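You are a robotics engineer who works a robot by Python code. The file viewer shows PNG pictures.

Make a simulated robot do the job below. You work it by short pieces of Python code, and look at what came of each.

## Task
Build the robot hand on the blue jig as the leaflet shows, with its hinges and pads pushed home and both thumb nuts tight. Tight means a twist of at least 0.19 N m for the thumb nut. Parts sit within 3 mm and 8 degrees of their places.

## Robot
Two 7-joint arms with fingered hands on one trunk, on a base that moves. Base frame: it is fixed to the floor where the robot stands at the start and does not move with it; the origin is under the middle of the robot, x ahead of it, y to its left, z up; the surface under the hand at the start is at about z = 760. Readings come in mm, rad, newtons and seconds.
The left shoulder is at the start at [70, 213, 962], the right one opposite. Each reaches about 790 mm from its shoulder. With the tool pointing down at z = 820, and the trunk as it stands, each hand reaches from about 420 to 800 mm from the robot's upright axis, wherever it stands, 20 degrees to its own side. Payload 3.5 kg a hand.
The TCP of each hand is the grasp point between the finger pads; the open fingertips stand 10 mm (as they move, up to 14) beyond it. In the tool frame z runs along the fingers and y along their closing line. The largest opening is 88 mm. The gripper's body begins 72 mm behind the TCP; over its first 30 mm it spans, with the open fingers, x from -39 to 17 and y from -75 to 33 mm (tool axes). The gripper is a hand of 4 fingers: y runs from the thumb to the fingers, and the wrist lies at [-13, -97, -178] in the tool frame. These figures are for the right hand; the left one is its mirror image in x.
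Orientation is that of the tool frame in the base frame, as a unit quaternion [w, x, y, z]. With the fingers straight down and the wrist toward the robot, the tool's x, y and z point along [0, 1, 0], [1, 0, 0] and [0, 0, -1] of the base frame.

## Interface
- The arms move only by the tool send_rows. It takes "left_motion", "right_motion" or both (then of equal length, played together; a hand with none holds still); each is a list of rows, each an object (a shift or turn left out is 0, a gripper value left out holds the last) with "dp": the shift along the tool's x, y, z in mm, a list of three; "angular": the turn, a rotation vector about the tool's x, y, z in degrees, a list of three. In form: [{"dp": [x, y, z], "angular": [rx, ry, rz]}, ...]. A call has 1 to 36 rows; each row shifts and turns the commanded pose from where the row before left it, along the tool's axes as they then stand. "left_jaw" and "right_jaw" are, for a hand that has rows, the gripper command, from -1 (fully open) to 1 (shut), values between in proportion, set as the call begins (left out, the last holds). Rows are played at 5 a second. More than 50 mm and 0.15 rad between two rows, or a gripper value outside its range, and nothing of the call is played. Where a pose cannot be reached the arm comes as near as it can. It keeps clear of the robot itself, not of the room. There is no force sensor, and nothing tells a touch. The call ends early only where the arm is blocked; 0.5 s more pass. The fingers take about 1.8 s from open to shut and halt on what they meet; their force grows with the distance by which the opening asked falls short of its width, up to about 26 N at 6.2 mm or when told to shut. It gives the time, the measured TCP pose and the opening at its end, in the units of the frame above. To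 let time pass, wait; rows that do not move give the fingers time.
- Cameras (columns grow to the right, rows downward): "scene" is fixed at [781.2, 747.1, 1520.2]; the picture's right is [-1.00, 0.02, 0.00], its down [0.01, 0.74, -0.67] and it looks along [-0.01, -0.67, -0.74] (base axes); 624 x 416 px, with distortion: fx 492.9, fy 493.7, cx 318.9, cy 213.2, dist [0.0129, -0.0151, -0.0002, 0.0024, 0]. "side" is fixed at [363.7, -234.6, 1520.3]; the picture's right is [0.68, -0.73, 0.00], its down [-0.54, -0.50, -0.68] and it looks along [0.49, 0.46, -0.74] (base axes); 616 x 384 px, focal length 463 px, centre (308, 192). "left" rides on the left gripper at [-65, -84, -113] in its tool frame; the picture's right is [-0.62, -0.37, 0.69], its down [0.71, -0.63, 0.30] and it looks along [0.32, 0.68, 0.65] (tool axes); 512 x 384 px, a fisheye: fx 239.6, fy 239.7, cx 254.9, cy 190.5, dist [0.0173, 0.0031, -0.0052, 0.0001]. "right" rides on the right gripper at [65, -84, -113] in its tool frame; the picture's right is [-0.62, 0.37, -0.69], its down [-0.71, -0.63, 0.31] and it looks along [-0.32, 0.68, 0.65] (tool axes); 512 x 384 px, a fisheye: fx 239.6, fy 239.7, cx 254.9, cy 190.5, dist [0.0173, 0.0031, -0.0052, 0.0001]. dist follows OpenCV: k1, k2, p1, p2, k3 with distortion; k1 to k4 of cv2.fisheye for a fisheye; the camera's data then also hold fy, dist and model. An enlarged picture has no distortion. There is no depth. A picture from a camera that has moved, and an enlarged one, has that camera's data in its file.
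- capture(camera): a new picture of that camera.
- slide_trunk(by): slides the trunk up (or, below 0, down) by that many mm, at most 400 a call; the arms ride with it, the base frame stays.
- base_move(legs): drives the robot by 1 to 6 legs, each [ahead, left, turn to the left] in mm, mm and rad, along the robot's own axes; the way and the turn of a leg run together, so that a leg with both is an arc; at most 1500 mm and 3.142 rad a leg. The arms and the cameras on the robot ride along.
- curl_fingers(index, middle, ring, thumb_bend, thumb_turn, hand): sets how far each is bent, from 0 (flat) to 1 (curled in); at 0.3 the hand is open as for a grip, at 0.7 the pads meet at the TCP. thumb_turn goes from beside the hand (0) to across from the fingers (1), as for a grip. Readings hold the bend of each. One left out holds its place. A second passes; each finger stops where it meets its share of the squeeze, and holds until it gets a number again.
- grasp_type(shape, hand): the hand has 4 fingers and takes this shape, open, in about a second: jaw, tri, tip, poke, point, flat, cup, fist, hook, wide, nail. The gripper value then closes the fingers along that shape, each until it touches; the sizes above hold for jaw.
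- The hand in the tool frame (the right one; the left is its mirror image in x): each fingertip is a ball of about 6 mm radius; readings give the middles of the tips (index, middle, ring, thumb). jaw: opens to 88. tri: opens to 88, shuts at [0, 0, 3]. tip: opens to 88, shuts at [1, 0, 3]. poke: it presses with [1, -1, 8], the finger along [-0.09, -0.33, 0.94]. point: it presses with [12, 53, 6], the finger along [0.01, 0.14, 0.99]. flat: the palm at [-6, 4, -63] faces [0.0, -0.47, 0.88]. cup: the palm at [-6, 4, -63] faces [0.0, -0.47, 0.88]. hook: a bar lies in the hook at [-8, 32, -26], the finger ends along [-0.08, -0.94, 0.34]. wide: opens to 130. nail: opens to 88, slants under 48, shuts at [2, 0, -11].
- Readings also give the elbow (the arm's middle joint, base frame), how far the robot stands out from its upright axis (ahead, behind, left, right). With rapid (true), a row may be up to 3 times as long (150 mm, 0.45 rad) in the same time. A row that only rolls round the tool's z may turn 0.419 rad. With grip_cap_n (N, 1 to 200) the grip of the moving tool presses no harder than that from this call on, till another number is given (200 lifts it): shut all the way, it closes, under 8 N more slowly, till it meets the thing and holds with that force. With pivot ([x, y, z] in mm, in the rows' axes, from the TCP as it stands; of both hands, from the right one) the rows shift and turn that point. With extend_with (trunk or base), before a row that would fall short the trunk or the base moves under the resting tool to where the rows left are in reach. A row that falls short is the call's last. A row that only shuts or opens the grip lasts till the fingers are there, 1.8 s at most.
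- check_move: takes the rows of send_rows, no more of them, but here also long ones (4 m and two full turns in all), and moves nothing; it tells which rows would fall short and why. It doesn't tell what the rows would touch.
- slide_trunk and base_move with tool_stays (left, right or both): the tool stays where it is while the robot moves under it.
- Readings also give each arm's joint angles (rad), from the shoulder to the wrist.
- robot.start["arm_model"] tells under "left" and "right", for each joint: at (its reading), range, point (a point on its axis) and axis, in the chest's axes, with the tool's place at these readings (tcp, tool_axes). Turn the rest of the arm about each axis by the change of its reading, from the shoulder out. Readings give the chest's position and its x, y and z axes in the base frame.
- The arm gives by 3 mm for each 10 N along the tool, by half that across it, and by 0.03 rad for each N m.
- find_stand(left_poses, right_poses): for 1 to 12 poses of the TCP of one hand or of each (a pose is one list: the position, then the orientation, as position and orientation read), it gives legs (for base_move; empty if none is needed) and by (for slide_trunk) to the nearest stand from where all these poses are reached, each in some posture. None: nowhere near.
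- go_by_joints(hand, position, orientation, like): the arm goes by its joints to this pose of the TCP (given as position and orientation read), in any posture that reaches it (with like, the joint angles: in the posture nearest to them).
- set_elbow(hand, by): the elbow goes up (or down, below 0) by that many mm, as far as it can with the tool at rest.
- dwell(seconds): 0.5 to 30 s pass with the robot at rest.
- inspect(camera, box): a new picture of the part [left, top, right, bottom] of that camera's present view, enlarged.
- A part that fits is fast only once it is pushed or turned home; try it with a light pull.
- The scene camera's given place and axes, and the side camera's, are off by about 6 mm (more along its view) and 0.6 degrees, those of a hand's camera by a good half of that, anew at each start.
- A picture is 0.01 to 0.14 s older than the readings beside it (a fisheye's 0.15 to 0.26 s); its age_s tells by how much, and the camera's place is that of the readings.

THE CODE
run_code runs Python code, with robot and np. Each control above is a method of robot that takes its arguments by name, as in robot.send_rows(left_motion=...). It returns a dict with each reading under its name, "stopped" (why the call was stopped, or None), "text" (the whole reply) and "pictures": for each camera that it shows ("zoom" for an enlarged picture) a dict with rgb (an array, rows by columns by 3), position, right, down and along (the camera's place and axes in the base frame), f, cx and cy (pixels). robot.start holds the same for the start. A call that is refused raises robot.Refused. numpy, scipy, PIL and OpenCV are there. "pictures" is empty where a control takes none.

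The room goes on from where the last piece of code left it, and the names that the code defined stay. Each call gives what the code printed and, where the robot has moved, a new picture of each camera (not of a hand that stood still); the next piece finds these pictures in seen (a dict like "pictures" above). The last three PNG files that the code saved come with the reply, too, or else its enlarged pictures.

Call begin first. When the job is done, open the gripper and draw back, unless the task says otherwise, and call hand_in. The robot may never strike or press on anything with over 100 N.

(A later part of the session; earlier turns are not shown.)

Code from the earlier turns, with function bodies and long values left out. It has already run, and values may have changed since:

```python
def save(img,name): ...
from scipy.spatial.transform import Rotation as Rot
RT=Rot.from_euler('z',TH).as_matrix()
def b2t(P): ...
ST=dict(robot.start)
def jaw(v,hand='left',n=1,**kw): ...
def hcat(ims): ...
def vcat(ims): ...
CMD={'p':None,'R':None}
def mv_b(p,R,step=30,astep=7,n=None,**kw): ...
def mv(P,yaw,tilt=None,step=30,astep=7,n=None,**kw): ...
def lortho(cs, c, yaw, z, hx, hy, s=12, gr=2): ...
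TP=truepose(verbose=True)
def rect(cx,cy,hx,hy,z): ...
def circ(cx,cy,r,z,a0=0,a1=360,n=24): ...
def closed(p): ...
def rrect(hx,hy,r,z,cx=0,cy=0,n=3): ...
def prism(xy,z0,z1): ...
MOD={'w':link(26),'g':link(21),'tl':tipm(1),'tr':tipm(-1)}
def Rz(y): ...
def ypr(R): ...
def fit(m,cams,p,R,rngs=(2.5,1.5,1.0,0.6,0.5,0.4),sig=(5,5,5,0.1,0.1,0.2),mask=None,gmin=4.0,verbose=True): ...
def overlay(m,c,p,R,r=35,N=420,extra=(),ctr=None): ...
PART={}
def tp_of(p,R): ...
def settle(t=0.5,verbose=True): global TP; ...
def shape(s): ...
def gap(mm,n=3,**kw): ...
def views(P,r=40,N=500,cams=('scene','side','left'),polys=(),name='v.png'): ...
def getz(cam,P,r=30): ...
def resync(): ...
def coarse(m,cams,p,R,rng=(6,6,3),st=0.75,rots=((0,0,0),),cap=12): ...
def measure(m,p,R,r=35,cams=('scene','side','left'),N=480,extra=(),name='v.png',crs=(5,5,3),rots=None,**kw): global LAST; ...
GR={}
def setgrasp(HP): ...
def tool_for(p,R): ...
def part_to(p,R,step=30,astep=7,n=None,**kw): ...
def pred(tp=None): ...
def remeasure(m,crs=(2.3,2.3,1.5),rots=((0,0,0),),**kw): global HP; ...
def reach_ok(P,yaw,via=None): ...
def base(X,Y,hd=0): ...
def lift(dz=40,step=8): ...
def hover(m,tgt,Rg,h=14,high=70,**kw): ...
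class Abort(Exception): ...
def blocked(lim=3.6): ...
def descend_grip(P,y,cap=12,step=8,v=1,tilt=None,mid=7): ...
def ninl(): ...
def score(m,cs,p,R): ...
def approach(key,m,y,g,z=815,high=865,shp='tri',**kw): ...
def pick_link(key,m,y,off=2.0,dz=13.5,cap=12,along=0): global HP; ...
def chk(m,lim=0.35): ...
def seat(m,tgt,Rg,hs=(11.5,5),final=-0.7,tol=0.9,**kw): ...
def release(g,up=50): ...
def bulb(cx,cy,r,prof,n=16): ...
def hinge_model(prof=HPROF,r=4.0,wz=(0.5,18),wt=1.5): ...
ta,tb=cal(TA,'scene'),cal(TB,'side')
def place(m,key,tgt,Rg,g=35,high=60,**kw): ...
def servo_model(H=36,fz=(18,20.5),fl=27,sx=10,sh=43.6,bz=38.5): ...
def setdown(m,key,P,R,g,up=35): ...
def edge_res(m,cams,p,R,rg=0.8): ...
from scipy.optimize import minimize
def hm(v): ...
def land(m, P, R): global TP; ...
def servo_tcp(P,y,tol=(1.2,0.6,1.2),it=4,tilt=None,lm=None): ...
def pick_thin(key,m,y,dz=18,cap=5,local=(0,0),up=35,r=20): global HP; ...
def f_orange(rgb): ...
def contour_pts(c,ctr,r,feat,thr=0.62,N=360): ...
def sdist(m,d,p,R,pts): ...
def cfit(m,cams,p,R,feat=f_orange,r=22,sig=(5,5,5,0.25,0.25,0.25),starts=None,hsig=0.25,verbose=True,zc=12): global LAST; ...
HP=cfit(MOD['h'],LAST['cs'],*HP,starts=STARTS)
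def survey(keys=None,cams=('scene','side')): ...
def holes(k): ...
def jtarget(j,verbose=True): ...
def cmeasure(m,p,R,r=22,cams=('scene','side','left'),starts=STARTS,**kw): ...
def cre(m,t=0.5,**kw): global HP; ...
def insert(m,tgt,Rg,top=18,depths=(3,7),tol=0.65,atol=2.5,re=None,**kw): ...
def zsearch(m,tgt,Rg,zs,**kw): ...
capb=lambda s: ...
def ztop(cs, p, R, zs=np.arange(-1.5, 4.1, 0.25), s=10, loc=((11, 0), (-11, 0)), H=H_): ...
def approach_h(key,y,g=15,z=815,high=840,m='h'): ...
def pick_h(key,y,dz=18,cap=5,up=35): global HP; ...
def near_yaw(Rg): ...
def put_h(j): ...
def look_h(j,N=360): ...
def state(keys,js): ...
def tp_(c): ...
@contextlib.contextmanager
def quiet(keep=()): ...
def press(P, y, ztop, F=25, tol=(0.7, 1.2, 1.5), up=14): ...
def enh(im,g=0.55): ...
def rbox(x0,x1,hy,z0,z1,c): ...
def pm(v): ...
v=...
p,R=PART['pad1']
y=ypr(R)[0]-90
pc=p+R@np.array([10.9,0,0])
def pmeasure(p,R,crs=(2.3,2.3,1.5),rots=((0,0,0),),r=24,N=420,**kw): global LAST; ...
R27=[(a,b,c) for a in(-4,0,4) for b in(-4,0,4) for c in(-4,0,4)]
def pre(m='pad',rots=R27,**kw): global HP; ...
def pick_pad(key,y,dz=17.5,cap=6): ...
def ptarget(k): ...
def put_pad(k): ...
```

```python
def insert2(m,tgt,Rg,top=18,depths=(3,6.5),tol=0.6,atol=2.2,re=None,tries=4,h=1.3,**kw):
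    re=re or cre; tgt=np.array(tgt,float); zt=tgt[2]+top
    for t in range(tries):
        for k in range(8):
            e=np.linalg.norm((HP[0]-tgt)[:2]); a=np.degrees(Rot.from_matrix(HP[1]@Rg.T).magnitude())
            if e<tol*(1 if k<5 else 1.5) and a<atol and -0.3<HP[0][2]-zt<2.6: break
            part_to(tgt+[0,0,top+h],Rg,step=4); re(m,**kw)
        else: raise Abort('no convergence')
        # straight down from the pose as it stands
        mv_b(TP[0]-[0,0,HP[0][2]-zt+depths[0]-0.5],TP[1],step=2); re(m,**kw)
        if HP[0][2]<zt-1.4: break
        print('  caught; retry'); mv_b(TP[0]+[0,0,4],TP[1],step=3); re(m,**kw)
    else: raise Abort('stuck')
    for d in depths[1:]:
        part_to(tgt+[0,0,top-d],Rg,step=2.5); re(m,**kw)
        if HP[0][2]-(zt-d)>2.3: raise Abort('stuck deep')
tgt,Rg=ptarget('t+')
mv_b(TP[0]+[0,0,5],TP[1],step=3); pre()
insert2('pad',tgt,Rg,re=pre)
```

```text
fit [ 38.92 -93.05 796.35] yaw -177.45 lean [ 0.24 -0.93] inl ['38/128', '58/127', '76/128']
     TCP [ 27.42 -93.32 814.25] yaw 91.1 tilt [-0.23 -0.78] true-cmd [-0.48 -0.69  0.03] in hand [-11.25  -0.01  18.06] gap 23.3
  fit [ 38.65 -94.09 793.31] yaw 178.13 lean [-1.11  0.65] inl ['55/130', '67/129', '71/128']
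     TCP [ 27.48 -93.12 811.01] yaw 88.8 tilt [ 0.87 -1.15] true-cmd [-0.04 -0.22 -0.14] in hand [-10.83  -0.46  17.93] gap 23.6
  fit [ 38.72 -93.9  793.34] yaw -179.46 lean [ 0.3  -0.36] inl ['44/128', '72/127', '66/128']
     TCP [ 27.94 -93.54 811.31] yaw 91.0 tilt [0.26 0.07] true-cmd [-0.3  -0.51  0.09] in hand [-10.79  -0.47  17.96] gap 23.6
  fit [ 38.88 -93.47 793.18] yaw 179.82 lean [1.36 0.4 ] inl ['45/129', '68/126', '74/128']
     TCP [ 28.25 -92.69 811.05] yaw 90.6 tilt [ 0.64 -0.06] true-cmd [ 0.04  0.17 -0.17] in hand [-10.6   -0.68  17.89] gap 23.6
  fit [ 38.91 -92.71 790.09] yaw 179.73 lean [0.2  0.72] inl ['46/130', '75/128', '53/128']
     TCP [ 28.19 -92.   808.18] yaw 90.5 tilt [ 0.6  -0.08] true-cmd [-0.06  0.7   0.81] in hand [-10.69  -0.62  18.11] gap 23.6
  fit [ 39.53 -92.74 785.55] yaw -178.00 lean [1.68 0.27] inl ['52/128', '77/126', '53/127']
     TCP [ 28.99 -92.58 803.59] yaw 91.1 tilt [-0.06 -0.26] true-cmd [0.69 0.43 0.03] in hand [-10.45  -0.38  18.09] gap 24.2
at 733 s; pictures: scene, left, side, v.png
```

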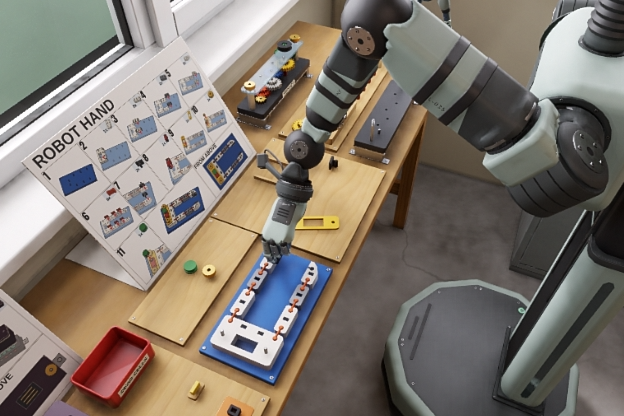

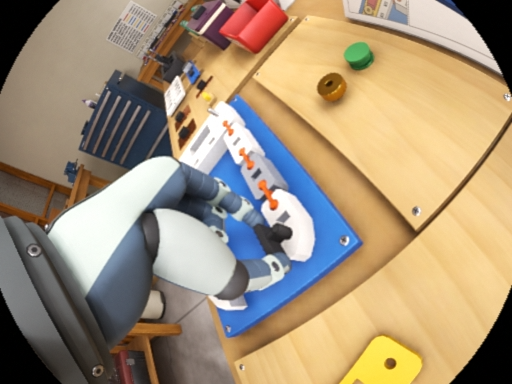

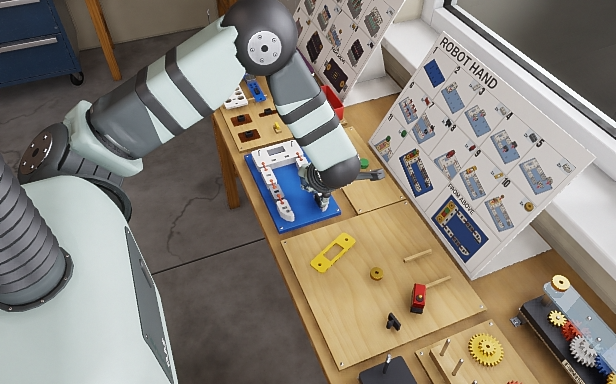

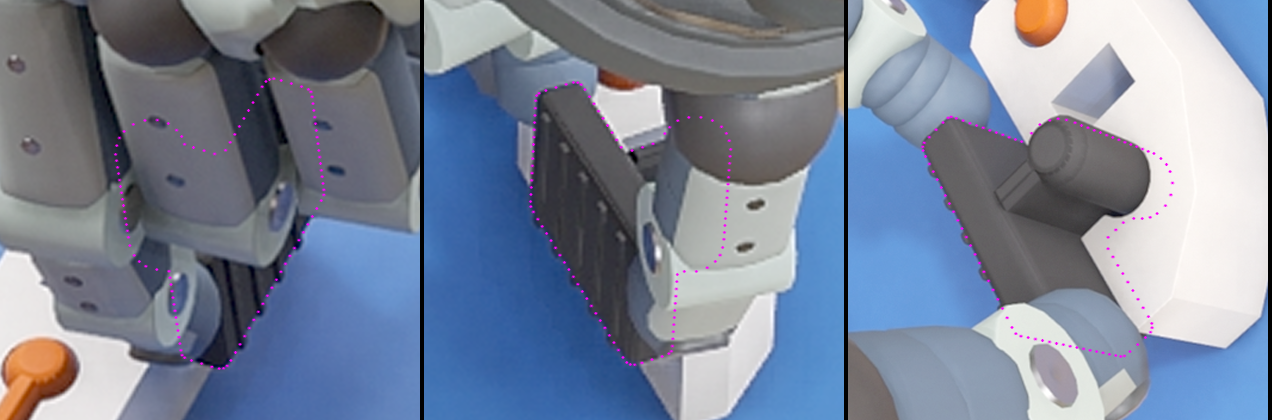

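```python
gap(38); settle(0.5,False); resync(); mv_b(TP[0]+[0,0,32],TP[1],step=8); c=b2t(CMD['p']); mv(c,0,astep=6); settle(0.5,False)
PART['pad+']=pmeasure(tgt+[0,0,5],Rg,crs=(0.7,0.7,6.5),sig=(1,1,5,0.05,0.05,0.05))
```

```text
fit [ 38.8  -93.07 773.89] yaw -178.19 lean [1.6  0.25] inl ['72/128', '78/127', '93/132']
at 740 s; pictures: scene, left, side, v.png
```

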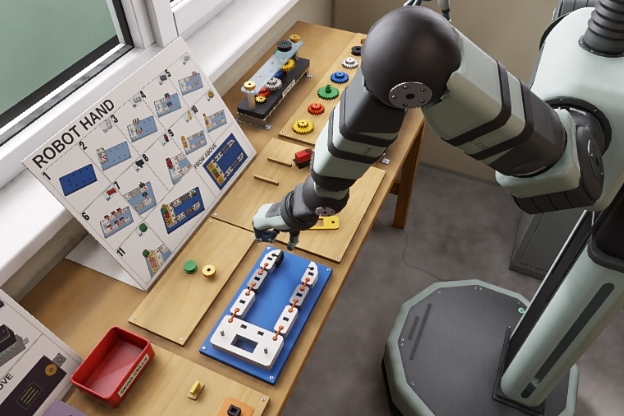

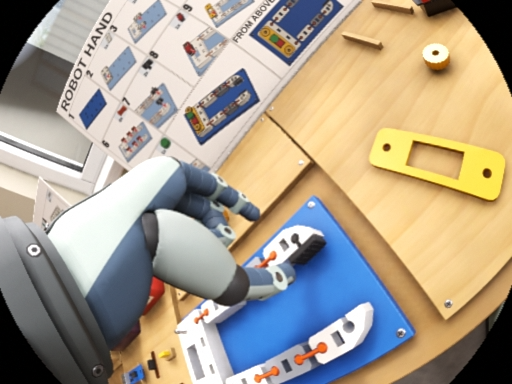

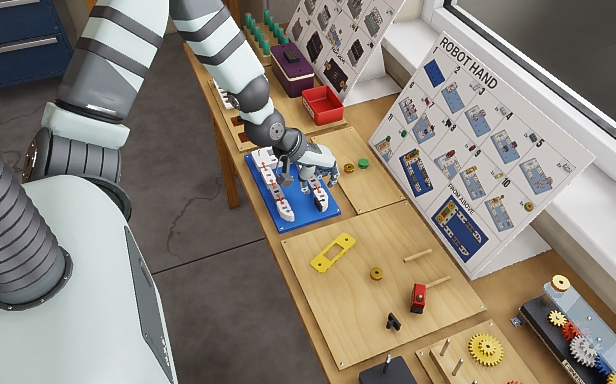

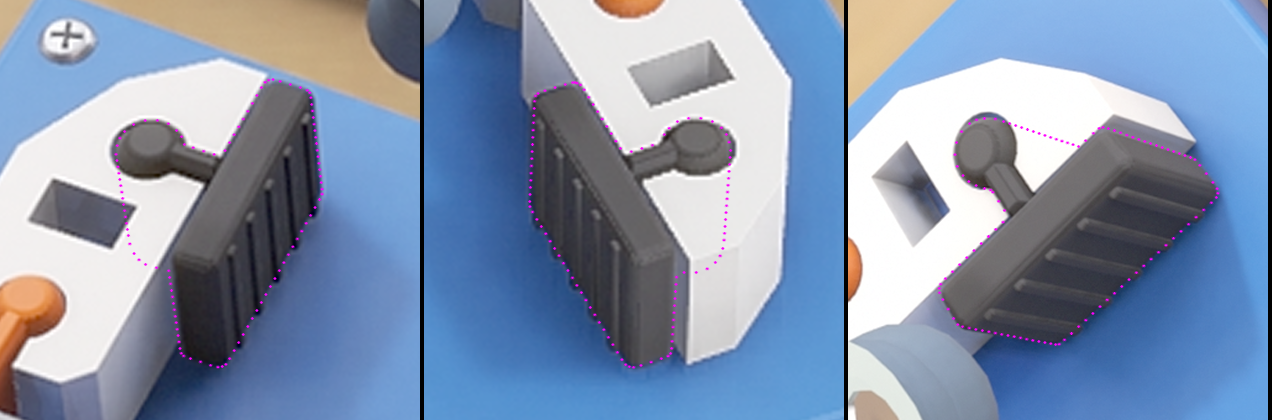

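```python
resync(); p,R=PART['pad2']; y=ypr(R)[0]-90; pc=p+R@np.array([11.1,0,0]); c=b2t(CMD['p'])
assert reach_ok([pc[0],pc[1],788],y,[([c[0],c[1],855],0),([pc[0],pc[1]+60,855],y),([pc[0],pc[1],855],y)])
gap(36); mv([c[0],c[1],855],0); mv([pc[0],pc[1]+60,855],y,astep=6); mv([pc[0],pc[1],855],y); mv([pc[0],pc[1],825],y,step=12); settle(0.5,False)
q=pmeasure(p,R,crs=None,sig=(5,5,0.02,0.002,0.002,0.2))
assert np.linalg.norm(q[0]-p)<0.8 and max(score('pad',LAST['cs'],*q))>0.6
pick_pad('pad2',y)
survey(['t-'])
def put_pad(k):
    tgt,Rg=ptarget(k); print(tgt,ypr(Rg)[0]); p,R=pred()
    P,y,_=tp_of(*tool_for(np.r_[tgt[:2],825],Rg))
    if not reach_ok(P-[0,0,40],y,[(P,y)]): raise Abort('reach')
    part_to([p[0],p[1],825],R,step=12); part_to(np.r_[tgt[:2],825],Rg,step=25,astep=6); part_to(tgt+[0,0,23],Rg,step=10); pre()
    insert2('pad',tgt,Rg,re=pre)
with quiet(('fit','caught')): put_pad('t-')
```

```text
fit [  34.68 -387.9   771.  ] yaw 8.64 lean [-0.07  0.04] inl ['85/128', '113/137', '105/133']
  tcp err (tool axes) [0.19 0.68 0.54]
  tcp err (tool axes) [ 0.21 -0.79 -0.02]
  gap 21.9 [-0.7, 16.0, 2.6] [0.1, -20.1, 2.6]
  fit [  36.72 -388.11  809.7 ] yaw 8.43 lean [-1.13  0.72] inl ['69/128', '95/136', '63/128']
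     TCP [  47.77 -387.36  827.38] yaw -81.7 tilt [-0.05 -0.45] true-cmd [ 2.25 -1.79  0.8 ] in hand [-10.91  -0.86  17.76] gap 21.9
t-  fit [-42.19 -82.4  773.99] yaw -89.91 lean [ 0.   -0.04] inl ['267/287', '293/295']
  fit [-41.72 -92.18 798.46] yaw 0.99 lean [ 0.4  -1.19] inl ['47/131', '59/130', '77/127']
  fit [-38.91 -92.28 793.15] yaw 0.75 lean [ 0.74 -1.46] inl ['50/131', '55/130', '89/127']
  fit [-38.52 -94.07 792.43] yaw -0.49 lean [-0.7   0.31] inl ['46/132', '57/130', '84/127']
  fit [-38.53 -93.45 793.12] yaw 0.32 lean [ 0.1  -0.09] inl ['61/131', '61/130', '64/127']
  fit [-39.23 -93.77 790.41] yaw 0.13 lean [-0.16  0.06] inl ['59/131', '68/130', '67/127']
  fit [-38.26 -92.63 784.08] yaw 0.37 lean [-3.12 -1.17] inl ['53/132', '52/131', '52/128']
     TCP [-28.31 -93.98 807.83] yaw -91.2 tilt [-1.47 -0.96] true-cmd [-0.72 -0.42  0.91] in hand [-10.63  -0.43  17.6 ] gap 23.9
  fit [-38.26 -92.63 784.08] yaw 0.37 lean [-3.12 -1.17] inl ['53/132', '52/131', '52/128']
     TCP [-28.14 -93.4  801.5 ] yaw -91.2 tilt [-1.57 -0.94] true-cmd [-0.08  0.23 -1.39] in hand [-9.85 -1.04 17.57] gap 24.0
at 767 s; pictures: scene, left, side, v.png
```

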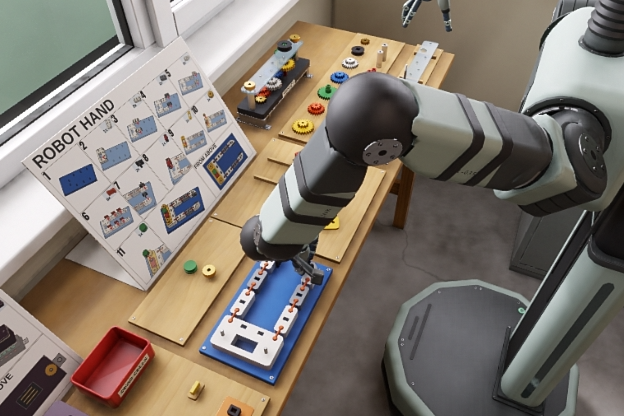

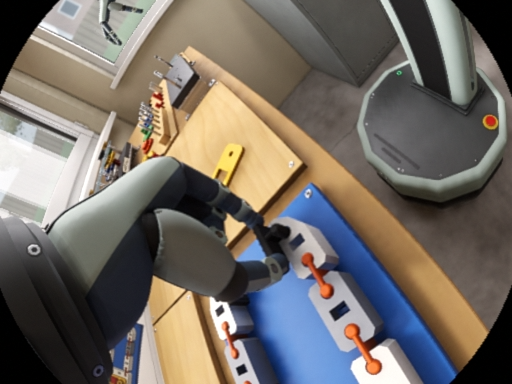

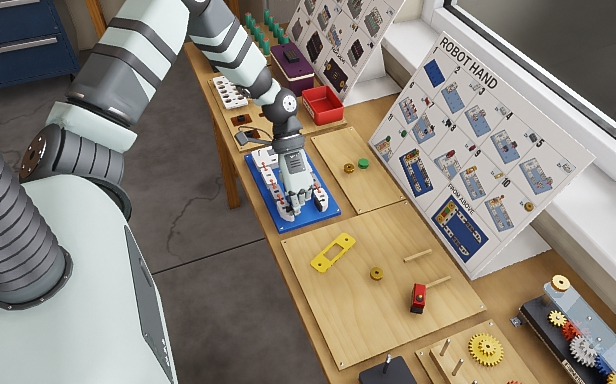

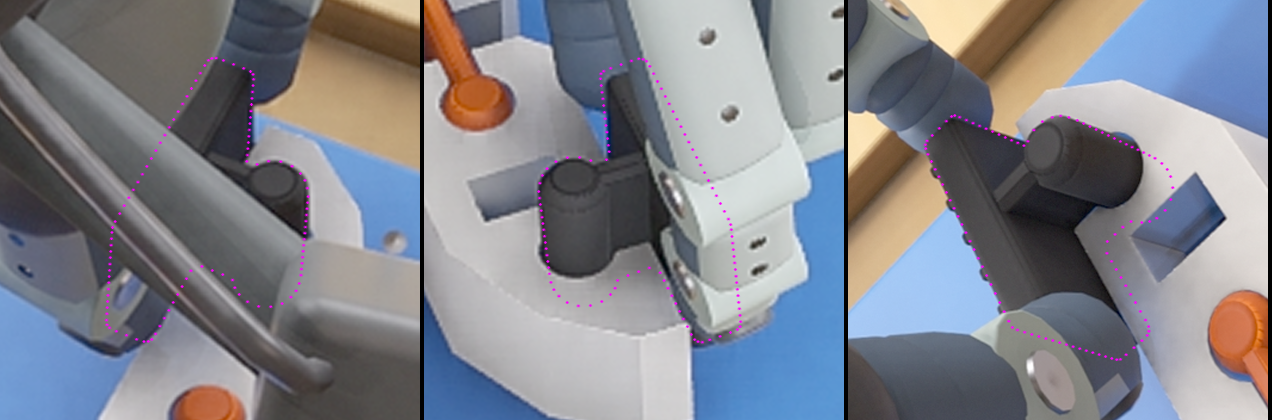

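```python
tgt,Rg=ptarget('t-')
gap(38); settle(0.5,False); resync(); mv_b(TP[0]+[0,0,32],TP[1],step=8); c=b2t(CMD['p']); mv(c,0,astep=6); settle(0.5,False)
PART['pad-']=pmeasure(tgt+[0,0,5],Rg,crs=(0.7,0.7,6.5),sig=(1,1,5,0.05,0.05,0.05))
assert PART['pad-'][0][2]<776
jaw(1,grip_cap_n=5); settle(0.5,False)
ims=[press(np.array([-32,-93.3]),0,794,tol=(0.7,1,1.5)),press(np.array([35.6,-93.2]),0,794,tol=(0.7,1,1.5))]
resync(); mv([0,-110,850],0); settle(0.5,False)
PART['pad-']=pmeasure(*ptarget('t-'),crs=None,sig=(1,1,5,0.05,0.05,0.05),N=300); i1=LAST['im']
PART['pad+']=pmeasure(*ptarget('t+'),crs=None,sig=(1,1,5,0.05,0.05,0.05),N=300)
save(vcat([hcat([i1,ims[0]]),hcat([LAST['im'],ims[1]])]),'v.png')
```

```text
fit [-39.31 -93.57 774.25] yaw -1.60 lean [0.3  0.16] inl ['58/130', '59/130', '73/135']
  tcp err (tool axes) [0.16 0.17 0.15]
  pressed at [-32.55 -94.45 801.71] F~29 N [-3.4, 3.5, 3.5] [1.0, -5.2, 1.9]
  tcp err (tool axes) [ 0.45  0.87 -0.09]
  pressed at [ 36.75 -94.85 801.85] F~30 N [-1.7, 2.5, 2.9] [2.1, -4.3, 2.2]
  fit [-39.03 -93.65 774.15] yaw -1.87 lean [0.09 0.28] inl ['57/131', '61/130', '75/139']
  fit [ 39.   -93.01 773.95] yaw -178.10 lean [ 0.33 -0.18] inl ['78/129', '79/127', '84/128']
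at 797 s; pictures: scene, left, side, v.png
```

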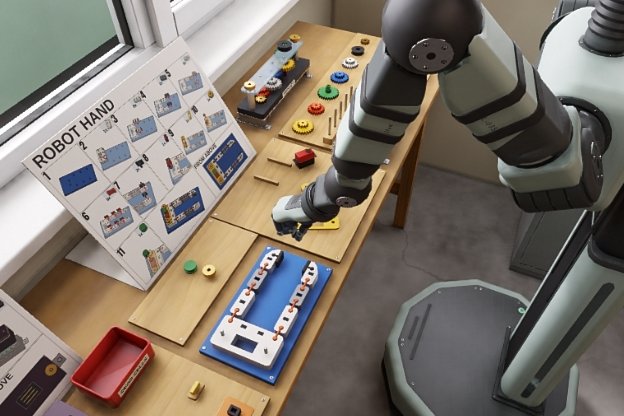

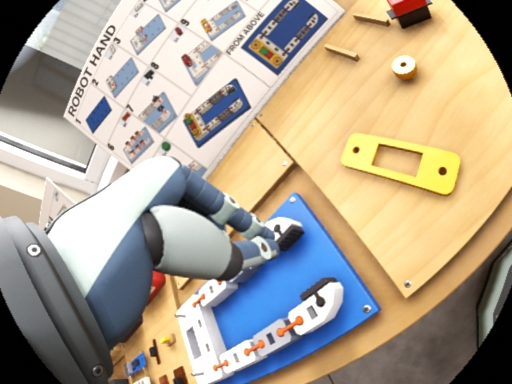

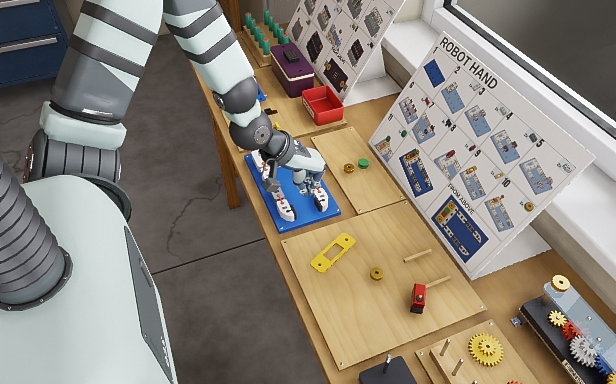

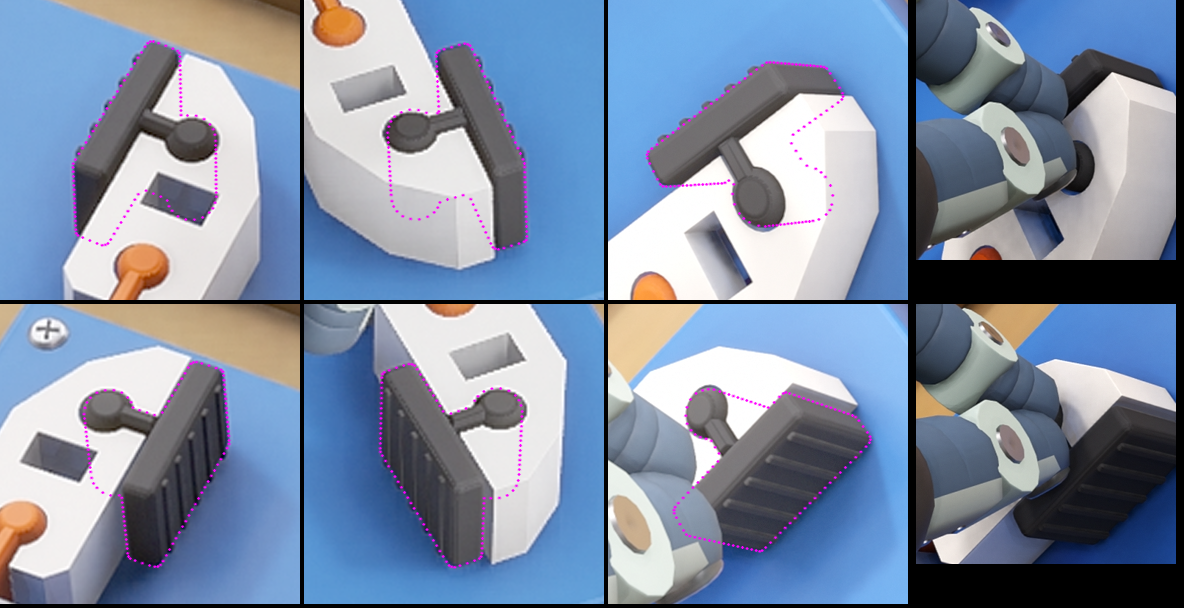

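```python
def sm(v):
    H,hx,hy,cb,f0,f1,fl,fw,sx,sh,bz,br,sr=v
    body=np.r_[rect(0,0,hx-cb,hy-cb,0)[:4],prism(rect(0,0,hx,hy,0)[:4,:2],cb*1.5,H-0.9),rect(0,0,hx-0.9,hy-0.9,H)[:4]]
    fl_=prism(rect(0,0,fl,fw,0)[:4,:2],f0,f1)
    return dict(hulls=[body,fl_,np.r_[circ(sx,0,sr,H,0,360,16),circ(sx,0,sr,sh-0.6,0,360,16),circ(sx,0,sr-0.6,sh,0,360,16)]],
        edges=[rect(0,0,hx-0.9,hy-0.9,H)],boss=prism(circ(sx,0,br,0)[:,:2],H,bz))
resync(); p,R=PART['servo']; y=ypr(R)[0]+90
assert reach_ok([p[0],p[1],800],y,[([p[0],p[1],870],y)])
gap(34); mv([p[0],p[1]+100,870],y,astep=6); mv([p[0],p[1],870],y); mv([p[0],p[1],845],y,step=12); settle()
cs=[getz(c,p+[0,0,22],36) for c in ('scene','side','left')]
for c in cs: c['rgb']=enh(c['rgb'],0.7)
v=np.array([35,20,10,1.2,18,20.3,27,9.3,10,43.5,37,6.5,2.7])
for it in range(3):
    q=fit(sm(v),[ta,tb,cs[2]],p,R,rngs=(1.2,0.8,0.6,0.5),sig=(5,5,0.02,0.002,0.002,0.2)); p,R=q
    o=minimize(lambda v:-edge_res(sm(v),[ta,tb],p,R).sum(),v,method='Powell',bounds=[(a-1.2,a+1.2) for a in v],options=dict(maxfev=500,xtol=0.03)); v=o.x; print(v,o.fun)
MOD['servo']=sm(v); SV=v; PART['servo']=(p,R)
save(hcat([overlay(MOD['servo'],c,p,R,r=36,N=520,ctr=p+[0,0,22]) for c in cs]),'v.png')
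```

```text
pnp ['U4', 'G1'] res 0.5 d [ 0.06  0.46 -0.52]
  TCP [ 104.57 -368.26  845.68] yaw -35.18 tilt [-0.1  -0.32] true-cmd [ 2.12 -0.93  0.68] gap 34.5
  fit [ 103.33 -367.08  770.91] yaw -125.15 lean [-0.05  0.15] inl ['103/315', '114/290', '201/297']
[35.81 19.63  9.71  0.99 18.33 20.66 26.73  9.11 10.55 43.43 38.19  7.69  2.86] -123.68528
  fit [ 103.15 -367.18  770.92] yaw -124.99 lean [-0.03  0.11] inl ['247/310', '189/285', '209/292']
[35.89 19.74  9.64  1.11 18.09 20.63 26.65  9.08 10.84 42.99 39.37  8.87  3.27] -135.48361
  fit [ 103.08 -367.13  770.93] yaw -124.97 lean [0.06 0.02] inl ['256/308', '183/286', '194/292']
[35.91 19.74  9.65  1.12 18.08 20.67 26.66  9.17 10.9  42.39 40.55 10.05  4.02] -135.17001
at 804 s; pictures: scene, left, side, v.png
```

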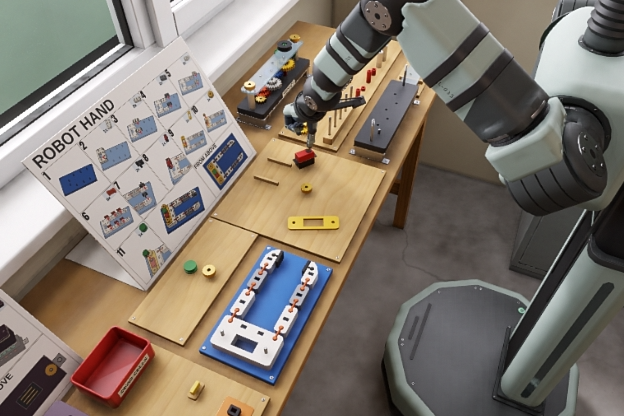

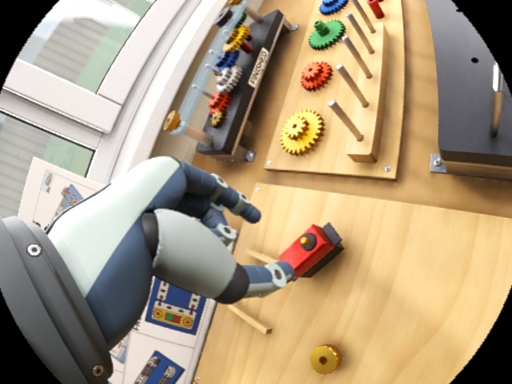

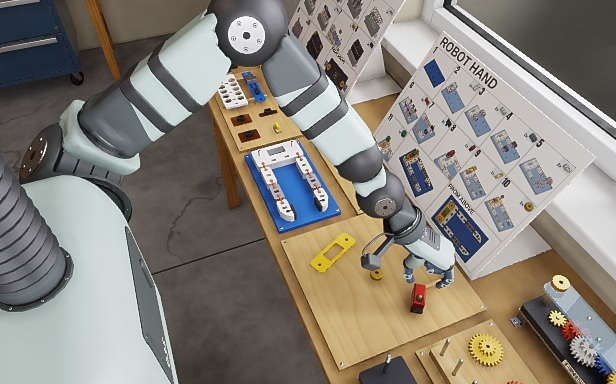

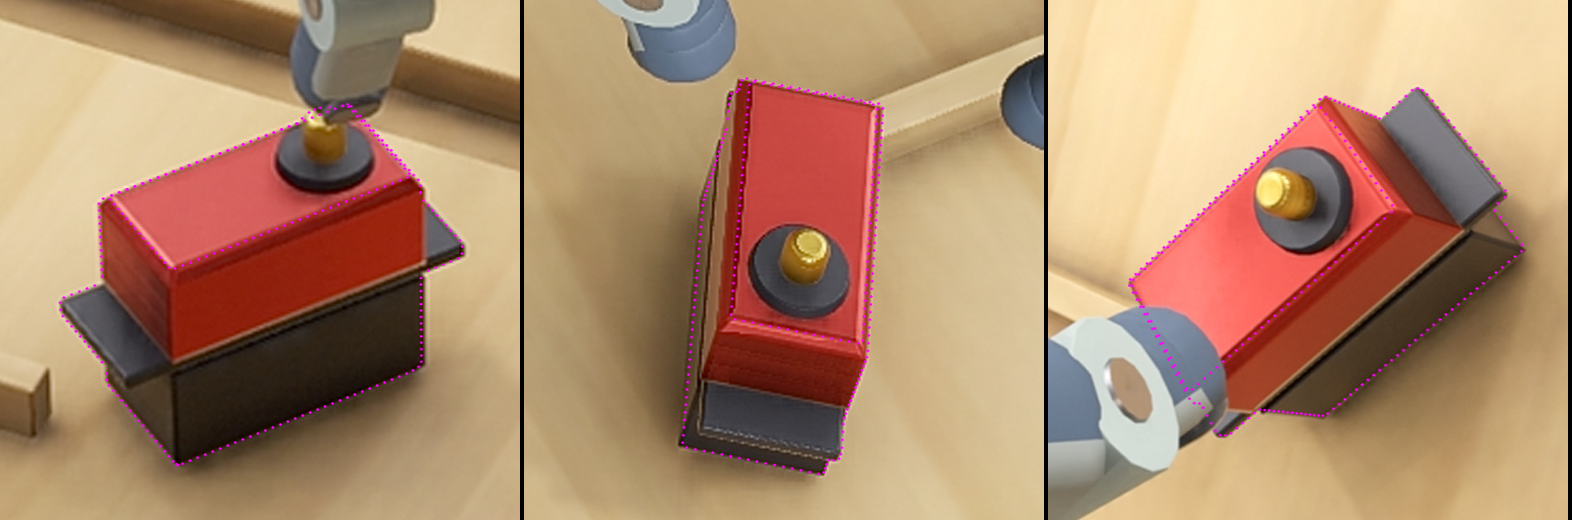

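```python
v=SV.copy(); v[8:13]=[10,43.5,37,6.5,2.7]; v[0]=35.4; MOD['servo']=sm(v)
def smeasure(p,R,crs=(2.3,2.3,1.5),rots=((0,0,0),),r=36,N=440,extra=(),m='servo',zc=20,**kw):
    cs=[getz(c,p+R@np.array([0,0,zc]),r) for c in ('scene','side','left')]
    for c in cs: c['rgb']=enh(c['rgb'],0.7)
    if crs: p,R=coarse(MOD[m],cs,p,R,crs,0.75,rots)
    q=fit(MOD[m],cs,p,R,rngs=(1.3,1.0,0.7,0.5,0.5,0.4),**kw)
    global LAST; LAST=dict(cs=cs,im=hcat([overlay(MOD[m],c,*q,r=r,N=N,ctr=q[0]+q[1]@np.array([0,0,zc]),extra=extra) for c in cs])); save(LAST['im'],'v.png'); return q
R7=[(0,0,0),(3,0,0),(-3,0,0),(0,3,0),(0,-3,0),(0,0,3),(0,0,-3)]
def sre(m='servo',rots=R7,**kw):
    global HP
    settle(0.5,False); HP=smeasure(*pred(),rots=rots,m=m,**kw); p,y,tl=tp_of(*TP); d=(TP[0]-CMD['p'])@RT; setgrasp(HP)
    print('     TCP',p,'yaw %.1f'%y,'tilt',tl[:2],'true-cmd',d,'in hand',GR['p'],'gap',ST['left_finger_gap'])
    if sorted(score(m,LAST['cs'],*HP))[-2]<0.25: raise Abort('poor fit')
p,R=PART['servo']; y=ypr(R)[0]+90
descend_grip(p+[0,0,31],y,cap=12,mid=14); setgrasp((p,R)); lift(45); sre(crs=(3,3,2)); im0=LAST['im']
survey(['palm'])
pp,RR=PART['palm']; tgt=pp+RR@np.array([0,-8,0]); tgt[2]=774; Rg=Rz(ypr(RR)[0]+180); print(tgt,ypr(Rg))
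P,y,_=tp_of(*tool_for(np.r_[tgt[:2],830],Rg)); print(P,y,reach_ok(P-[0,0,56],y,[([60,-150,P[2]],20),(P,y)]))
```

```text
pnp ['U4'] res 0.2 d [-0.17 -0.17 -0.35]
  TCP [ 103.55 -368.37  801.45] yaw -34.91 tilt [0.05 0.12] true-cmd [ 0.47 -1.25 -0.48] gap 34.5
  gap 16.4 [[-1.1, 13.8, 3.1], [7.1, -2.9, -48.4], [21.1, -7.0, -53.2], [-0.6, -13.1, 1.3]]
  fit [ 102.28 -369.62  817.73] yaw -126.20 lean [ 2.46 -1.23] inl ['197/319', '197/291', '212/299']
     TCP [ 102.28 -369.96  847.8 ] yaw -34.8 tilt [0.   0.05] true-cmd [-1.44 -1.57  1.35] in hand [ 0.26 -0.2  30.08] gap 16.4
palm  fit [ -0.15  79.96 774.01] yaw -179.09 lean [ 0.01 -0.05] inl ['750/757', '700/757']
[ -0.27  87.96 774.  ] (np.float64(0.90755398070354), array([0., 0.]))
[  0.27  86.75 860.05] 92.26884134734597 True
at 812 s; pictures: scene, left, side, v.png
```

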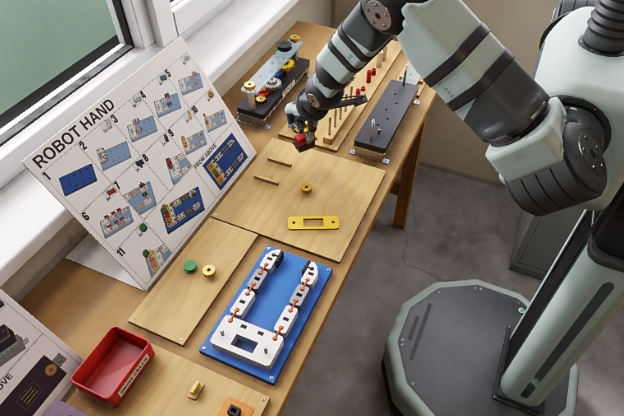

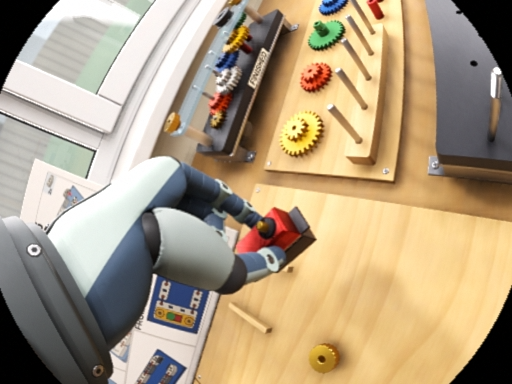

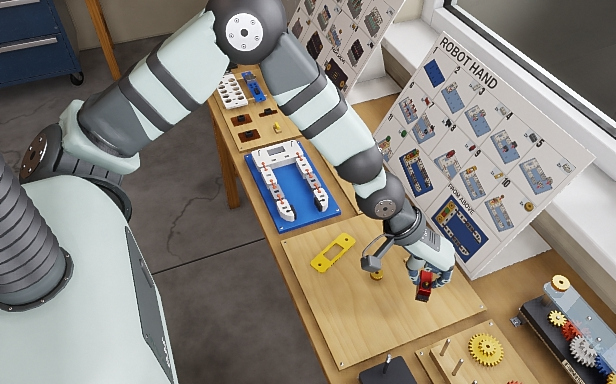

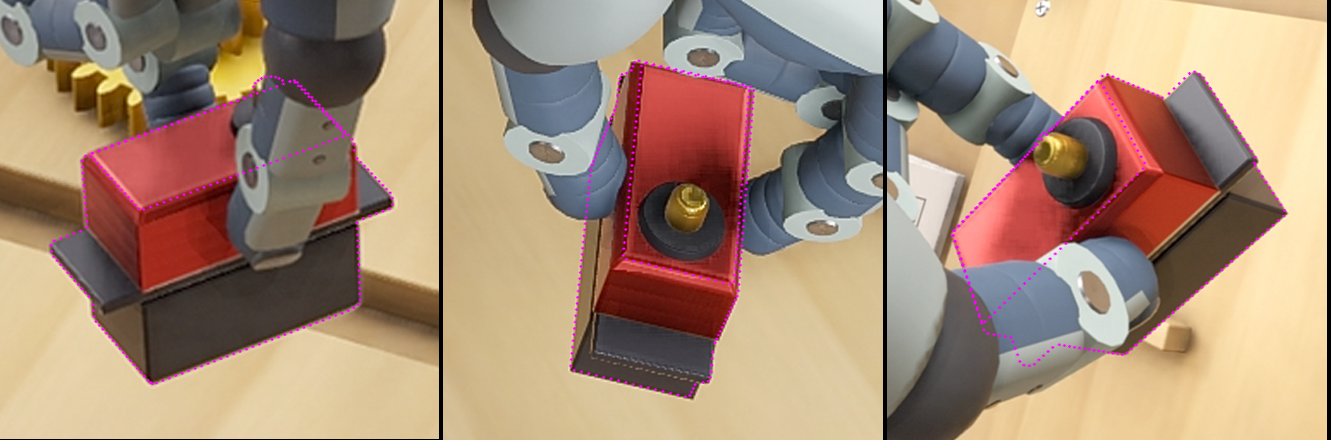

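```python
part_to([HP[0][0],HP[0][1],830],HP[1],step=12); part_to([60,-150,830],Rz(-70),step=25,astep=6); part_to(np.r_[tgt[:2],830],Rg,step=25,astep=6); part_to(tgt+[0,0,24],Rg,step=10); sre()
with quiet(('fit','caught')): insert2('servo',tgt,Rg,re=sre,depths=(3.5,9,14),tol=0.6,atol=2.0)
part_to(tgt+[0,0,-0.8],Rg,step=2.5); sre()
```

```text
fit [  2.2   89.99 795.12] yaw 1.23 lean [-0.92  0.49] inl ['108/293', '209/323', '155/300']
     TCP [  2.21  88.13 826.84] yaw 92.2 tilt [-2.36  0.65] true-cmd [ 1.94  1.39 -1.21] in hand [-0.43  0.54 31.76] gap 16.5
  fit [ -0.47  88.37 794.4 ] yaw 0.67 lean [-0.09 -1.66] inl ['114/293', '223/320', '158/298']
  fit [ -0.27  87.84 789.27] yaw 1.85 lean [ 1.53 -1.52] inl ['75/293', '167/317', '180/298']
  fit [ -0.83  86.8  782.43] yaw 1.33 lean [-0.11  0.23] inl ['84/292', '188/319', '152/299']
  fit [  0.14  87.29 777.92] yaw 1.90 lean [-0.33  0.46] inl ['94/293', '162/319', '144/299']
     TCP [ -0.07  85.93 812.72] yaw 90.9 tilt [-1.79 -0.14] true-cmd [ 0.3  -0.84 -0.71] in hand [ 0.82 -0.07 30.3 ] gap 16.3
  fit [  0.14  87.29 777.92] yaw 1.90 lean [-0.33  0.46] inl ['94/293', '162/319', '144/299']
     TCP [  0.8   86.72 808.17] yaw 90.3 tilt [-1.86 -0.02] true-cmd [ 0.27 -0.24 -0.12] in hand [ 0.67 -0.41 30.25] gap 16.3
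  fit [  0.15  87.58 774.57] yaw 0.53 lean [-0.09 -0.18] inl ['97/292', '169/320', '136/300']
     TCP [  0.9   86.68 804.43] yaw 89.4 tilt [-2.26  0.22] true-cmd [ 0.36 -0.45  0.99] in hand [ 0.65 -0.28 29.88] gap 16.0
at 827 s; pictures: scene, left, side, v.png
```

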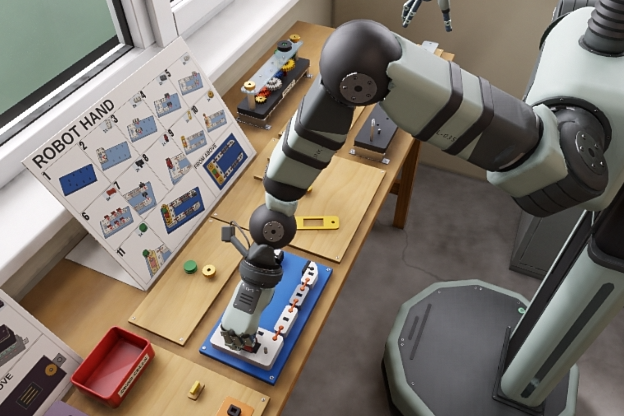

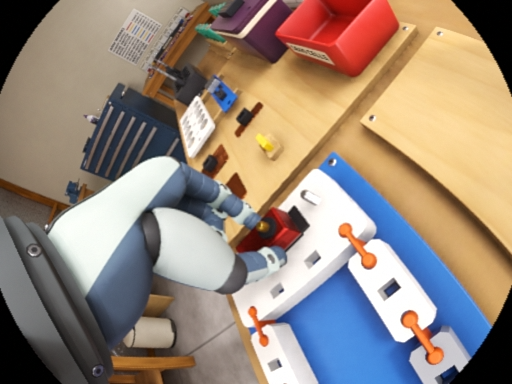

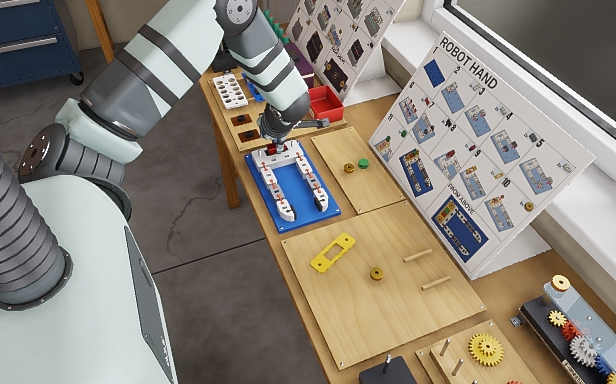

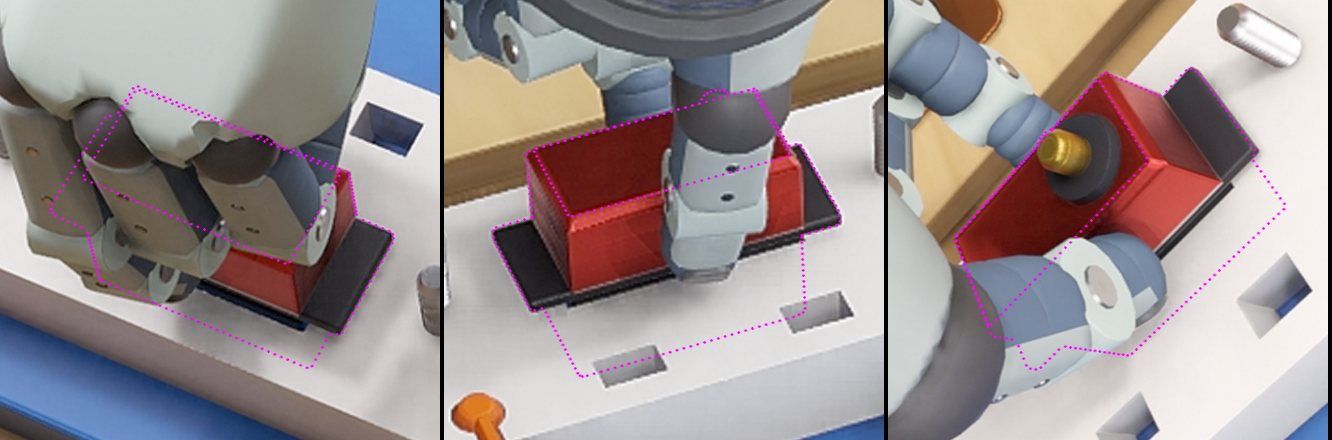

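```python
gap(34); settle(0.5,False); resync(); mv_b(TP[0]+[0,0,60],TP[1],step=10); c=b2t(CMD['p']); mv([0,-20,880],0,astep=6); settle(0.5,False)
PART['servo']=smeasure(tgt,Rg,crs=None,N=300); im0=LAST['im']
cs=[getz(c,np.array([11,-210.5,774.]),58) for c in ('scene','side','left')]
save(vcat([im0]+[lortho([c],(10.8,-210.6),24.8,776,58,22,10,2) for c in cs[:2]]),'v.png')
```

```text
fit [  0.08  86.84 774.47] yaw 0.63 lean [0.03 1.87] inl ['147/292', '145/323', '165/315']
at 836 s; pictures: scene, left, side, v.png
```

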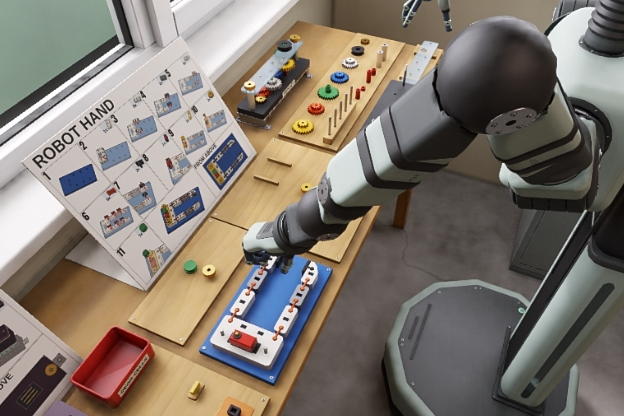

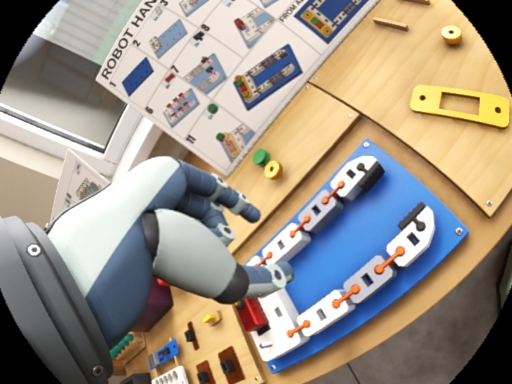

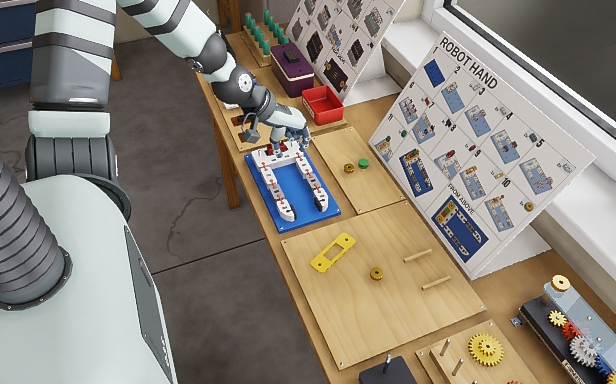

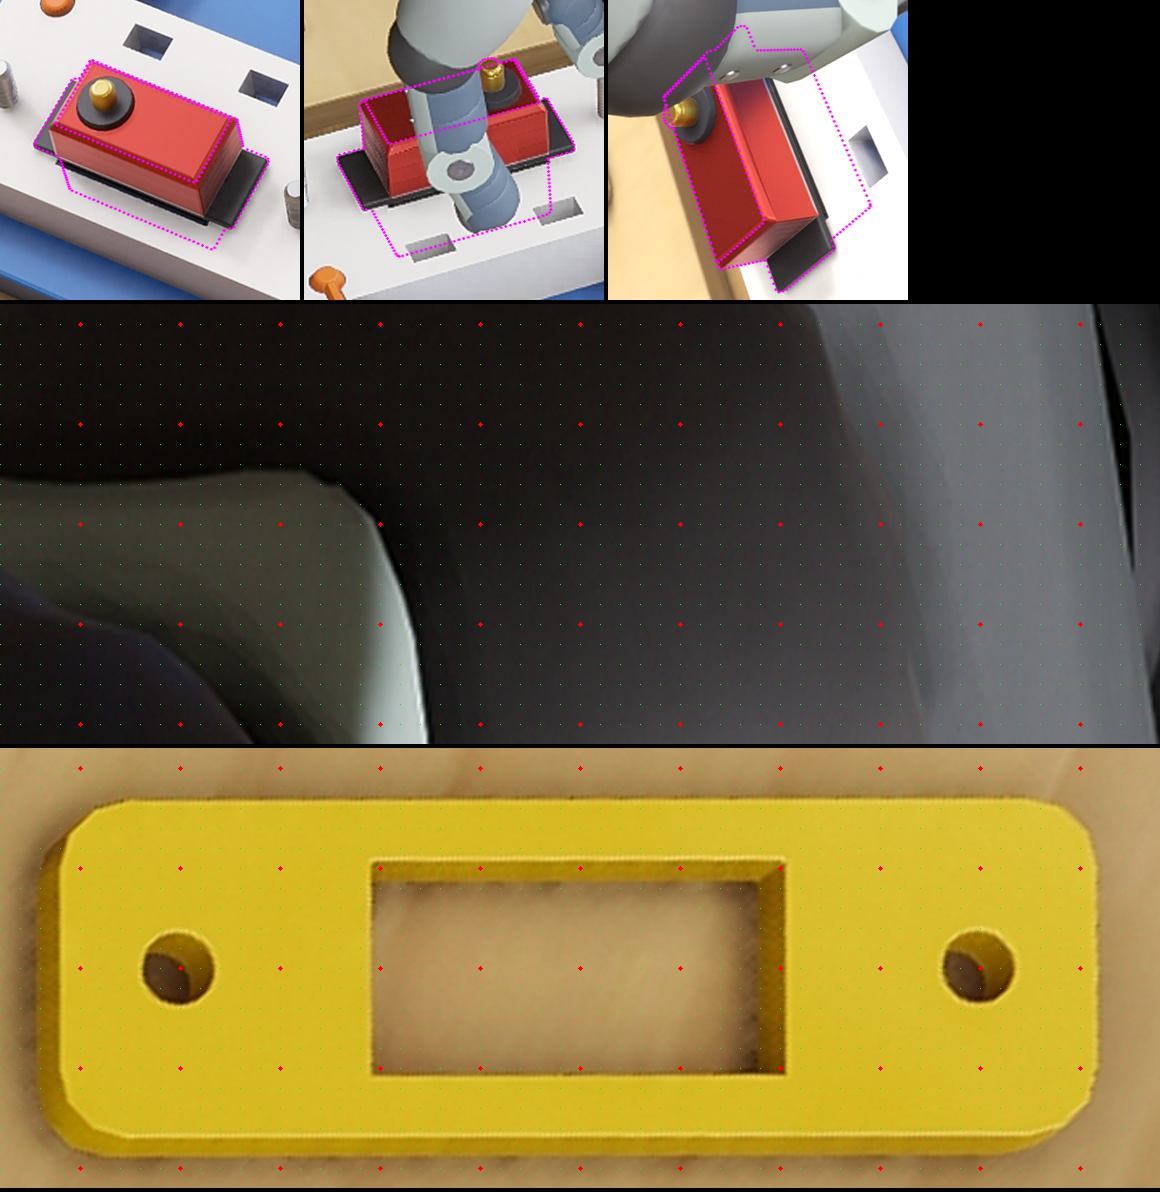

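```python
o=rrect(52,17,7,5)
MOD['plate']=dict(edges=[closed(o),rect(0,0,20.7,10.7,5),circ(40,0,3.6,5),circ(-40,0,3.6,5)],hulls=[prism(o[:,:2],0,5)],zs=4.9)
PART['plate']=fit(MOD['plate'],[ta,tb],np.array([10.7,-210.7,771]),Rz(24.8),rngs=(1.2,0.8,0.5,0.4))
H,hx,hy,cb,f0,f1,fl,fw=SV[:8]
MOD['servotop']=dict(hulls=[np.r_[prism(rect(0,0,hx,hy,0)[:4,:2],20.6,34.5),rect(0,0,hx-0.9,hy-0.9,35.4)[:4]],prism(rect(0,0,fl,fw,0)[:4,:2],f0,f1),MOD['servo']['hulls'][2]],edges=MOD['servo']['edges'])
p,R=PART['plate']; y=ypr(R)[0]+90
resync(); print(reach_ok([p[0],p[1],766],y,[([p[0],p[1],850],y)]))
shape('nail'); gap(44); mv([p[0],p[1],860],y,astep=6); mv([p[0],p[1],805],y,step=12); settle(); print(ST['left_fingertips'])
q=smeasure(p,R,m='plate',zc=18,r=58,crs=None,N=560,sig=(5,5,0.02,0.002,0.002,0.2))
```

```text
fit [  10.73 -210.47  770.83] yaw 24.98 lean [ 0.07 -0.25] inl ['501/564', '482/584']
True
  pnp ['J3', 'J4', 'T2'] res 1.5 d [-0.4   0.64 -0.37]
  TCP [  10.54 -212.71  806.53] yaw 114.95 tilt [-0.07 -0.11] true-cmd [-0.19 -2.24  1.53] gap 44.6
[[-0.1, 28.2, -11.0], [6.6, -3.0, -38.8], [21.4, -5.8, -47.3], [0.7, -29.1, -11.1]]
  fit [  10.7  -210.58  770.84] yaw 24.97 lean [ 0.04 -0.14] inl ['418/564', '363/584', '380/576']
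at 845 s; pictures: scene, left, side, v.png
```

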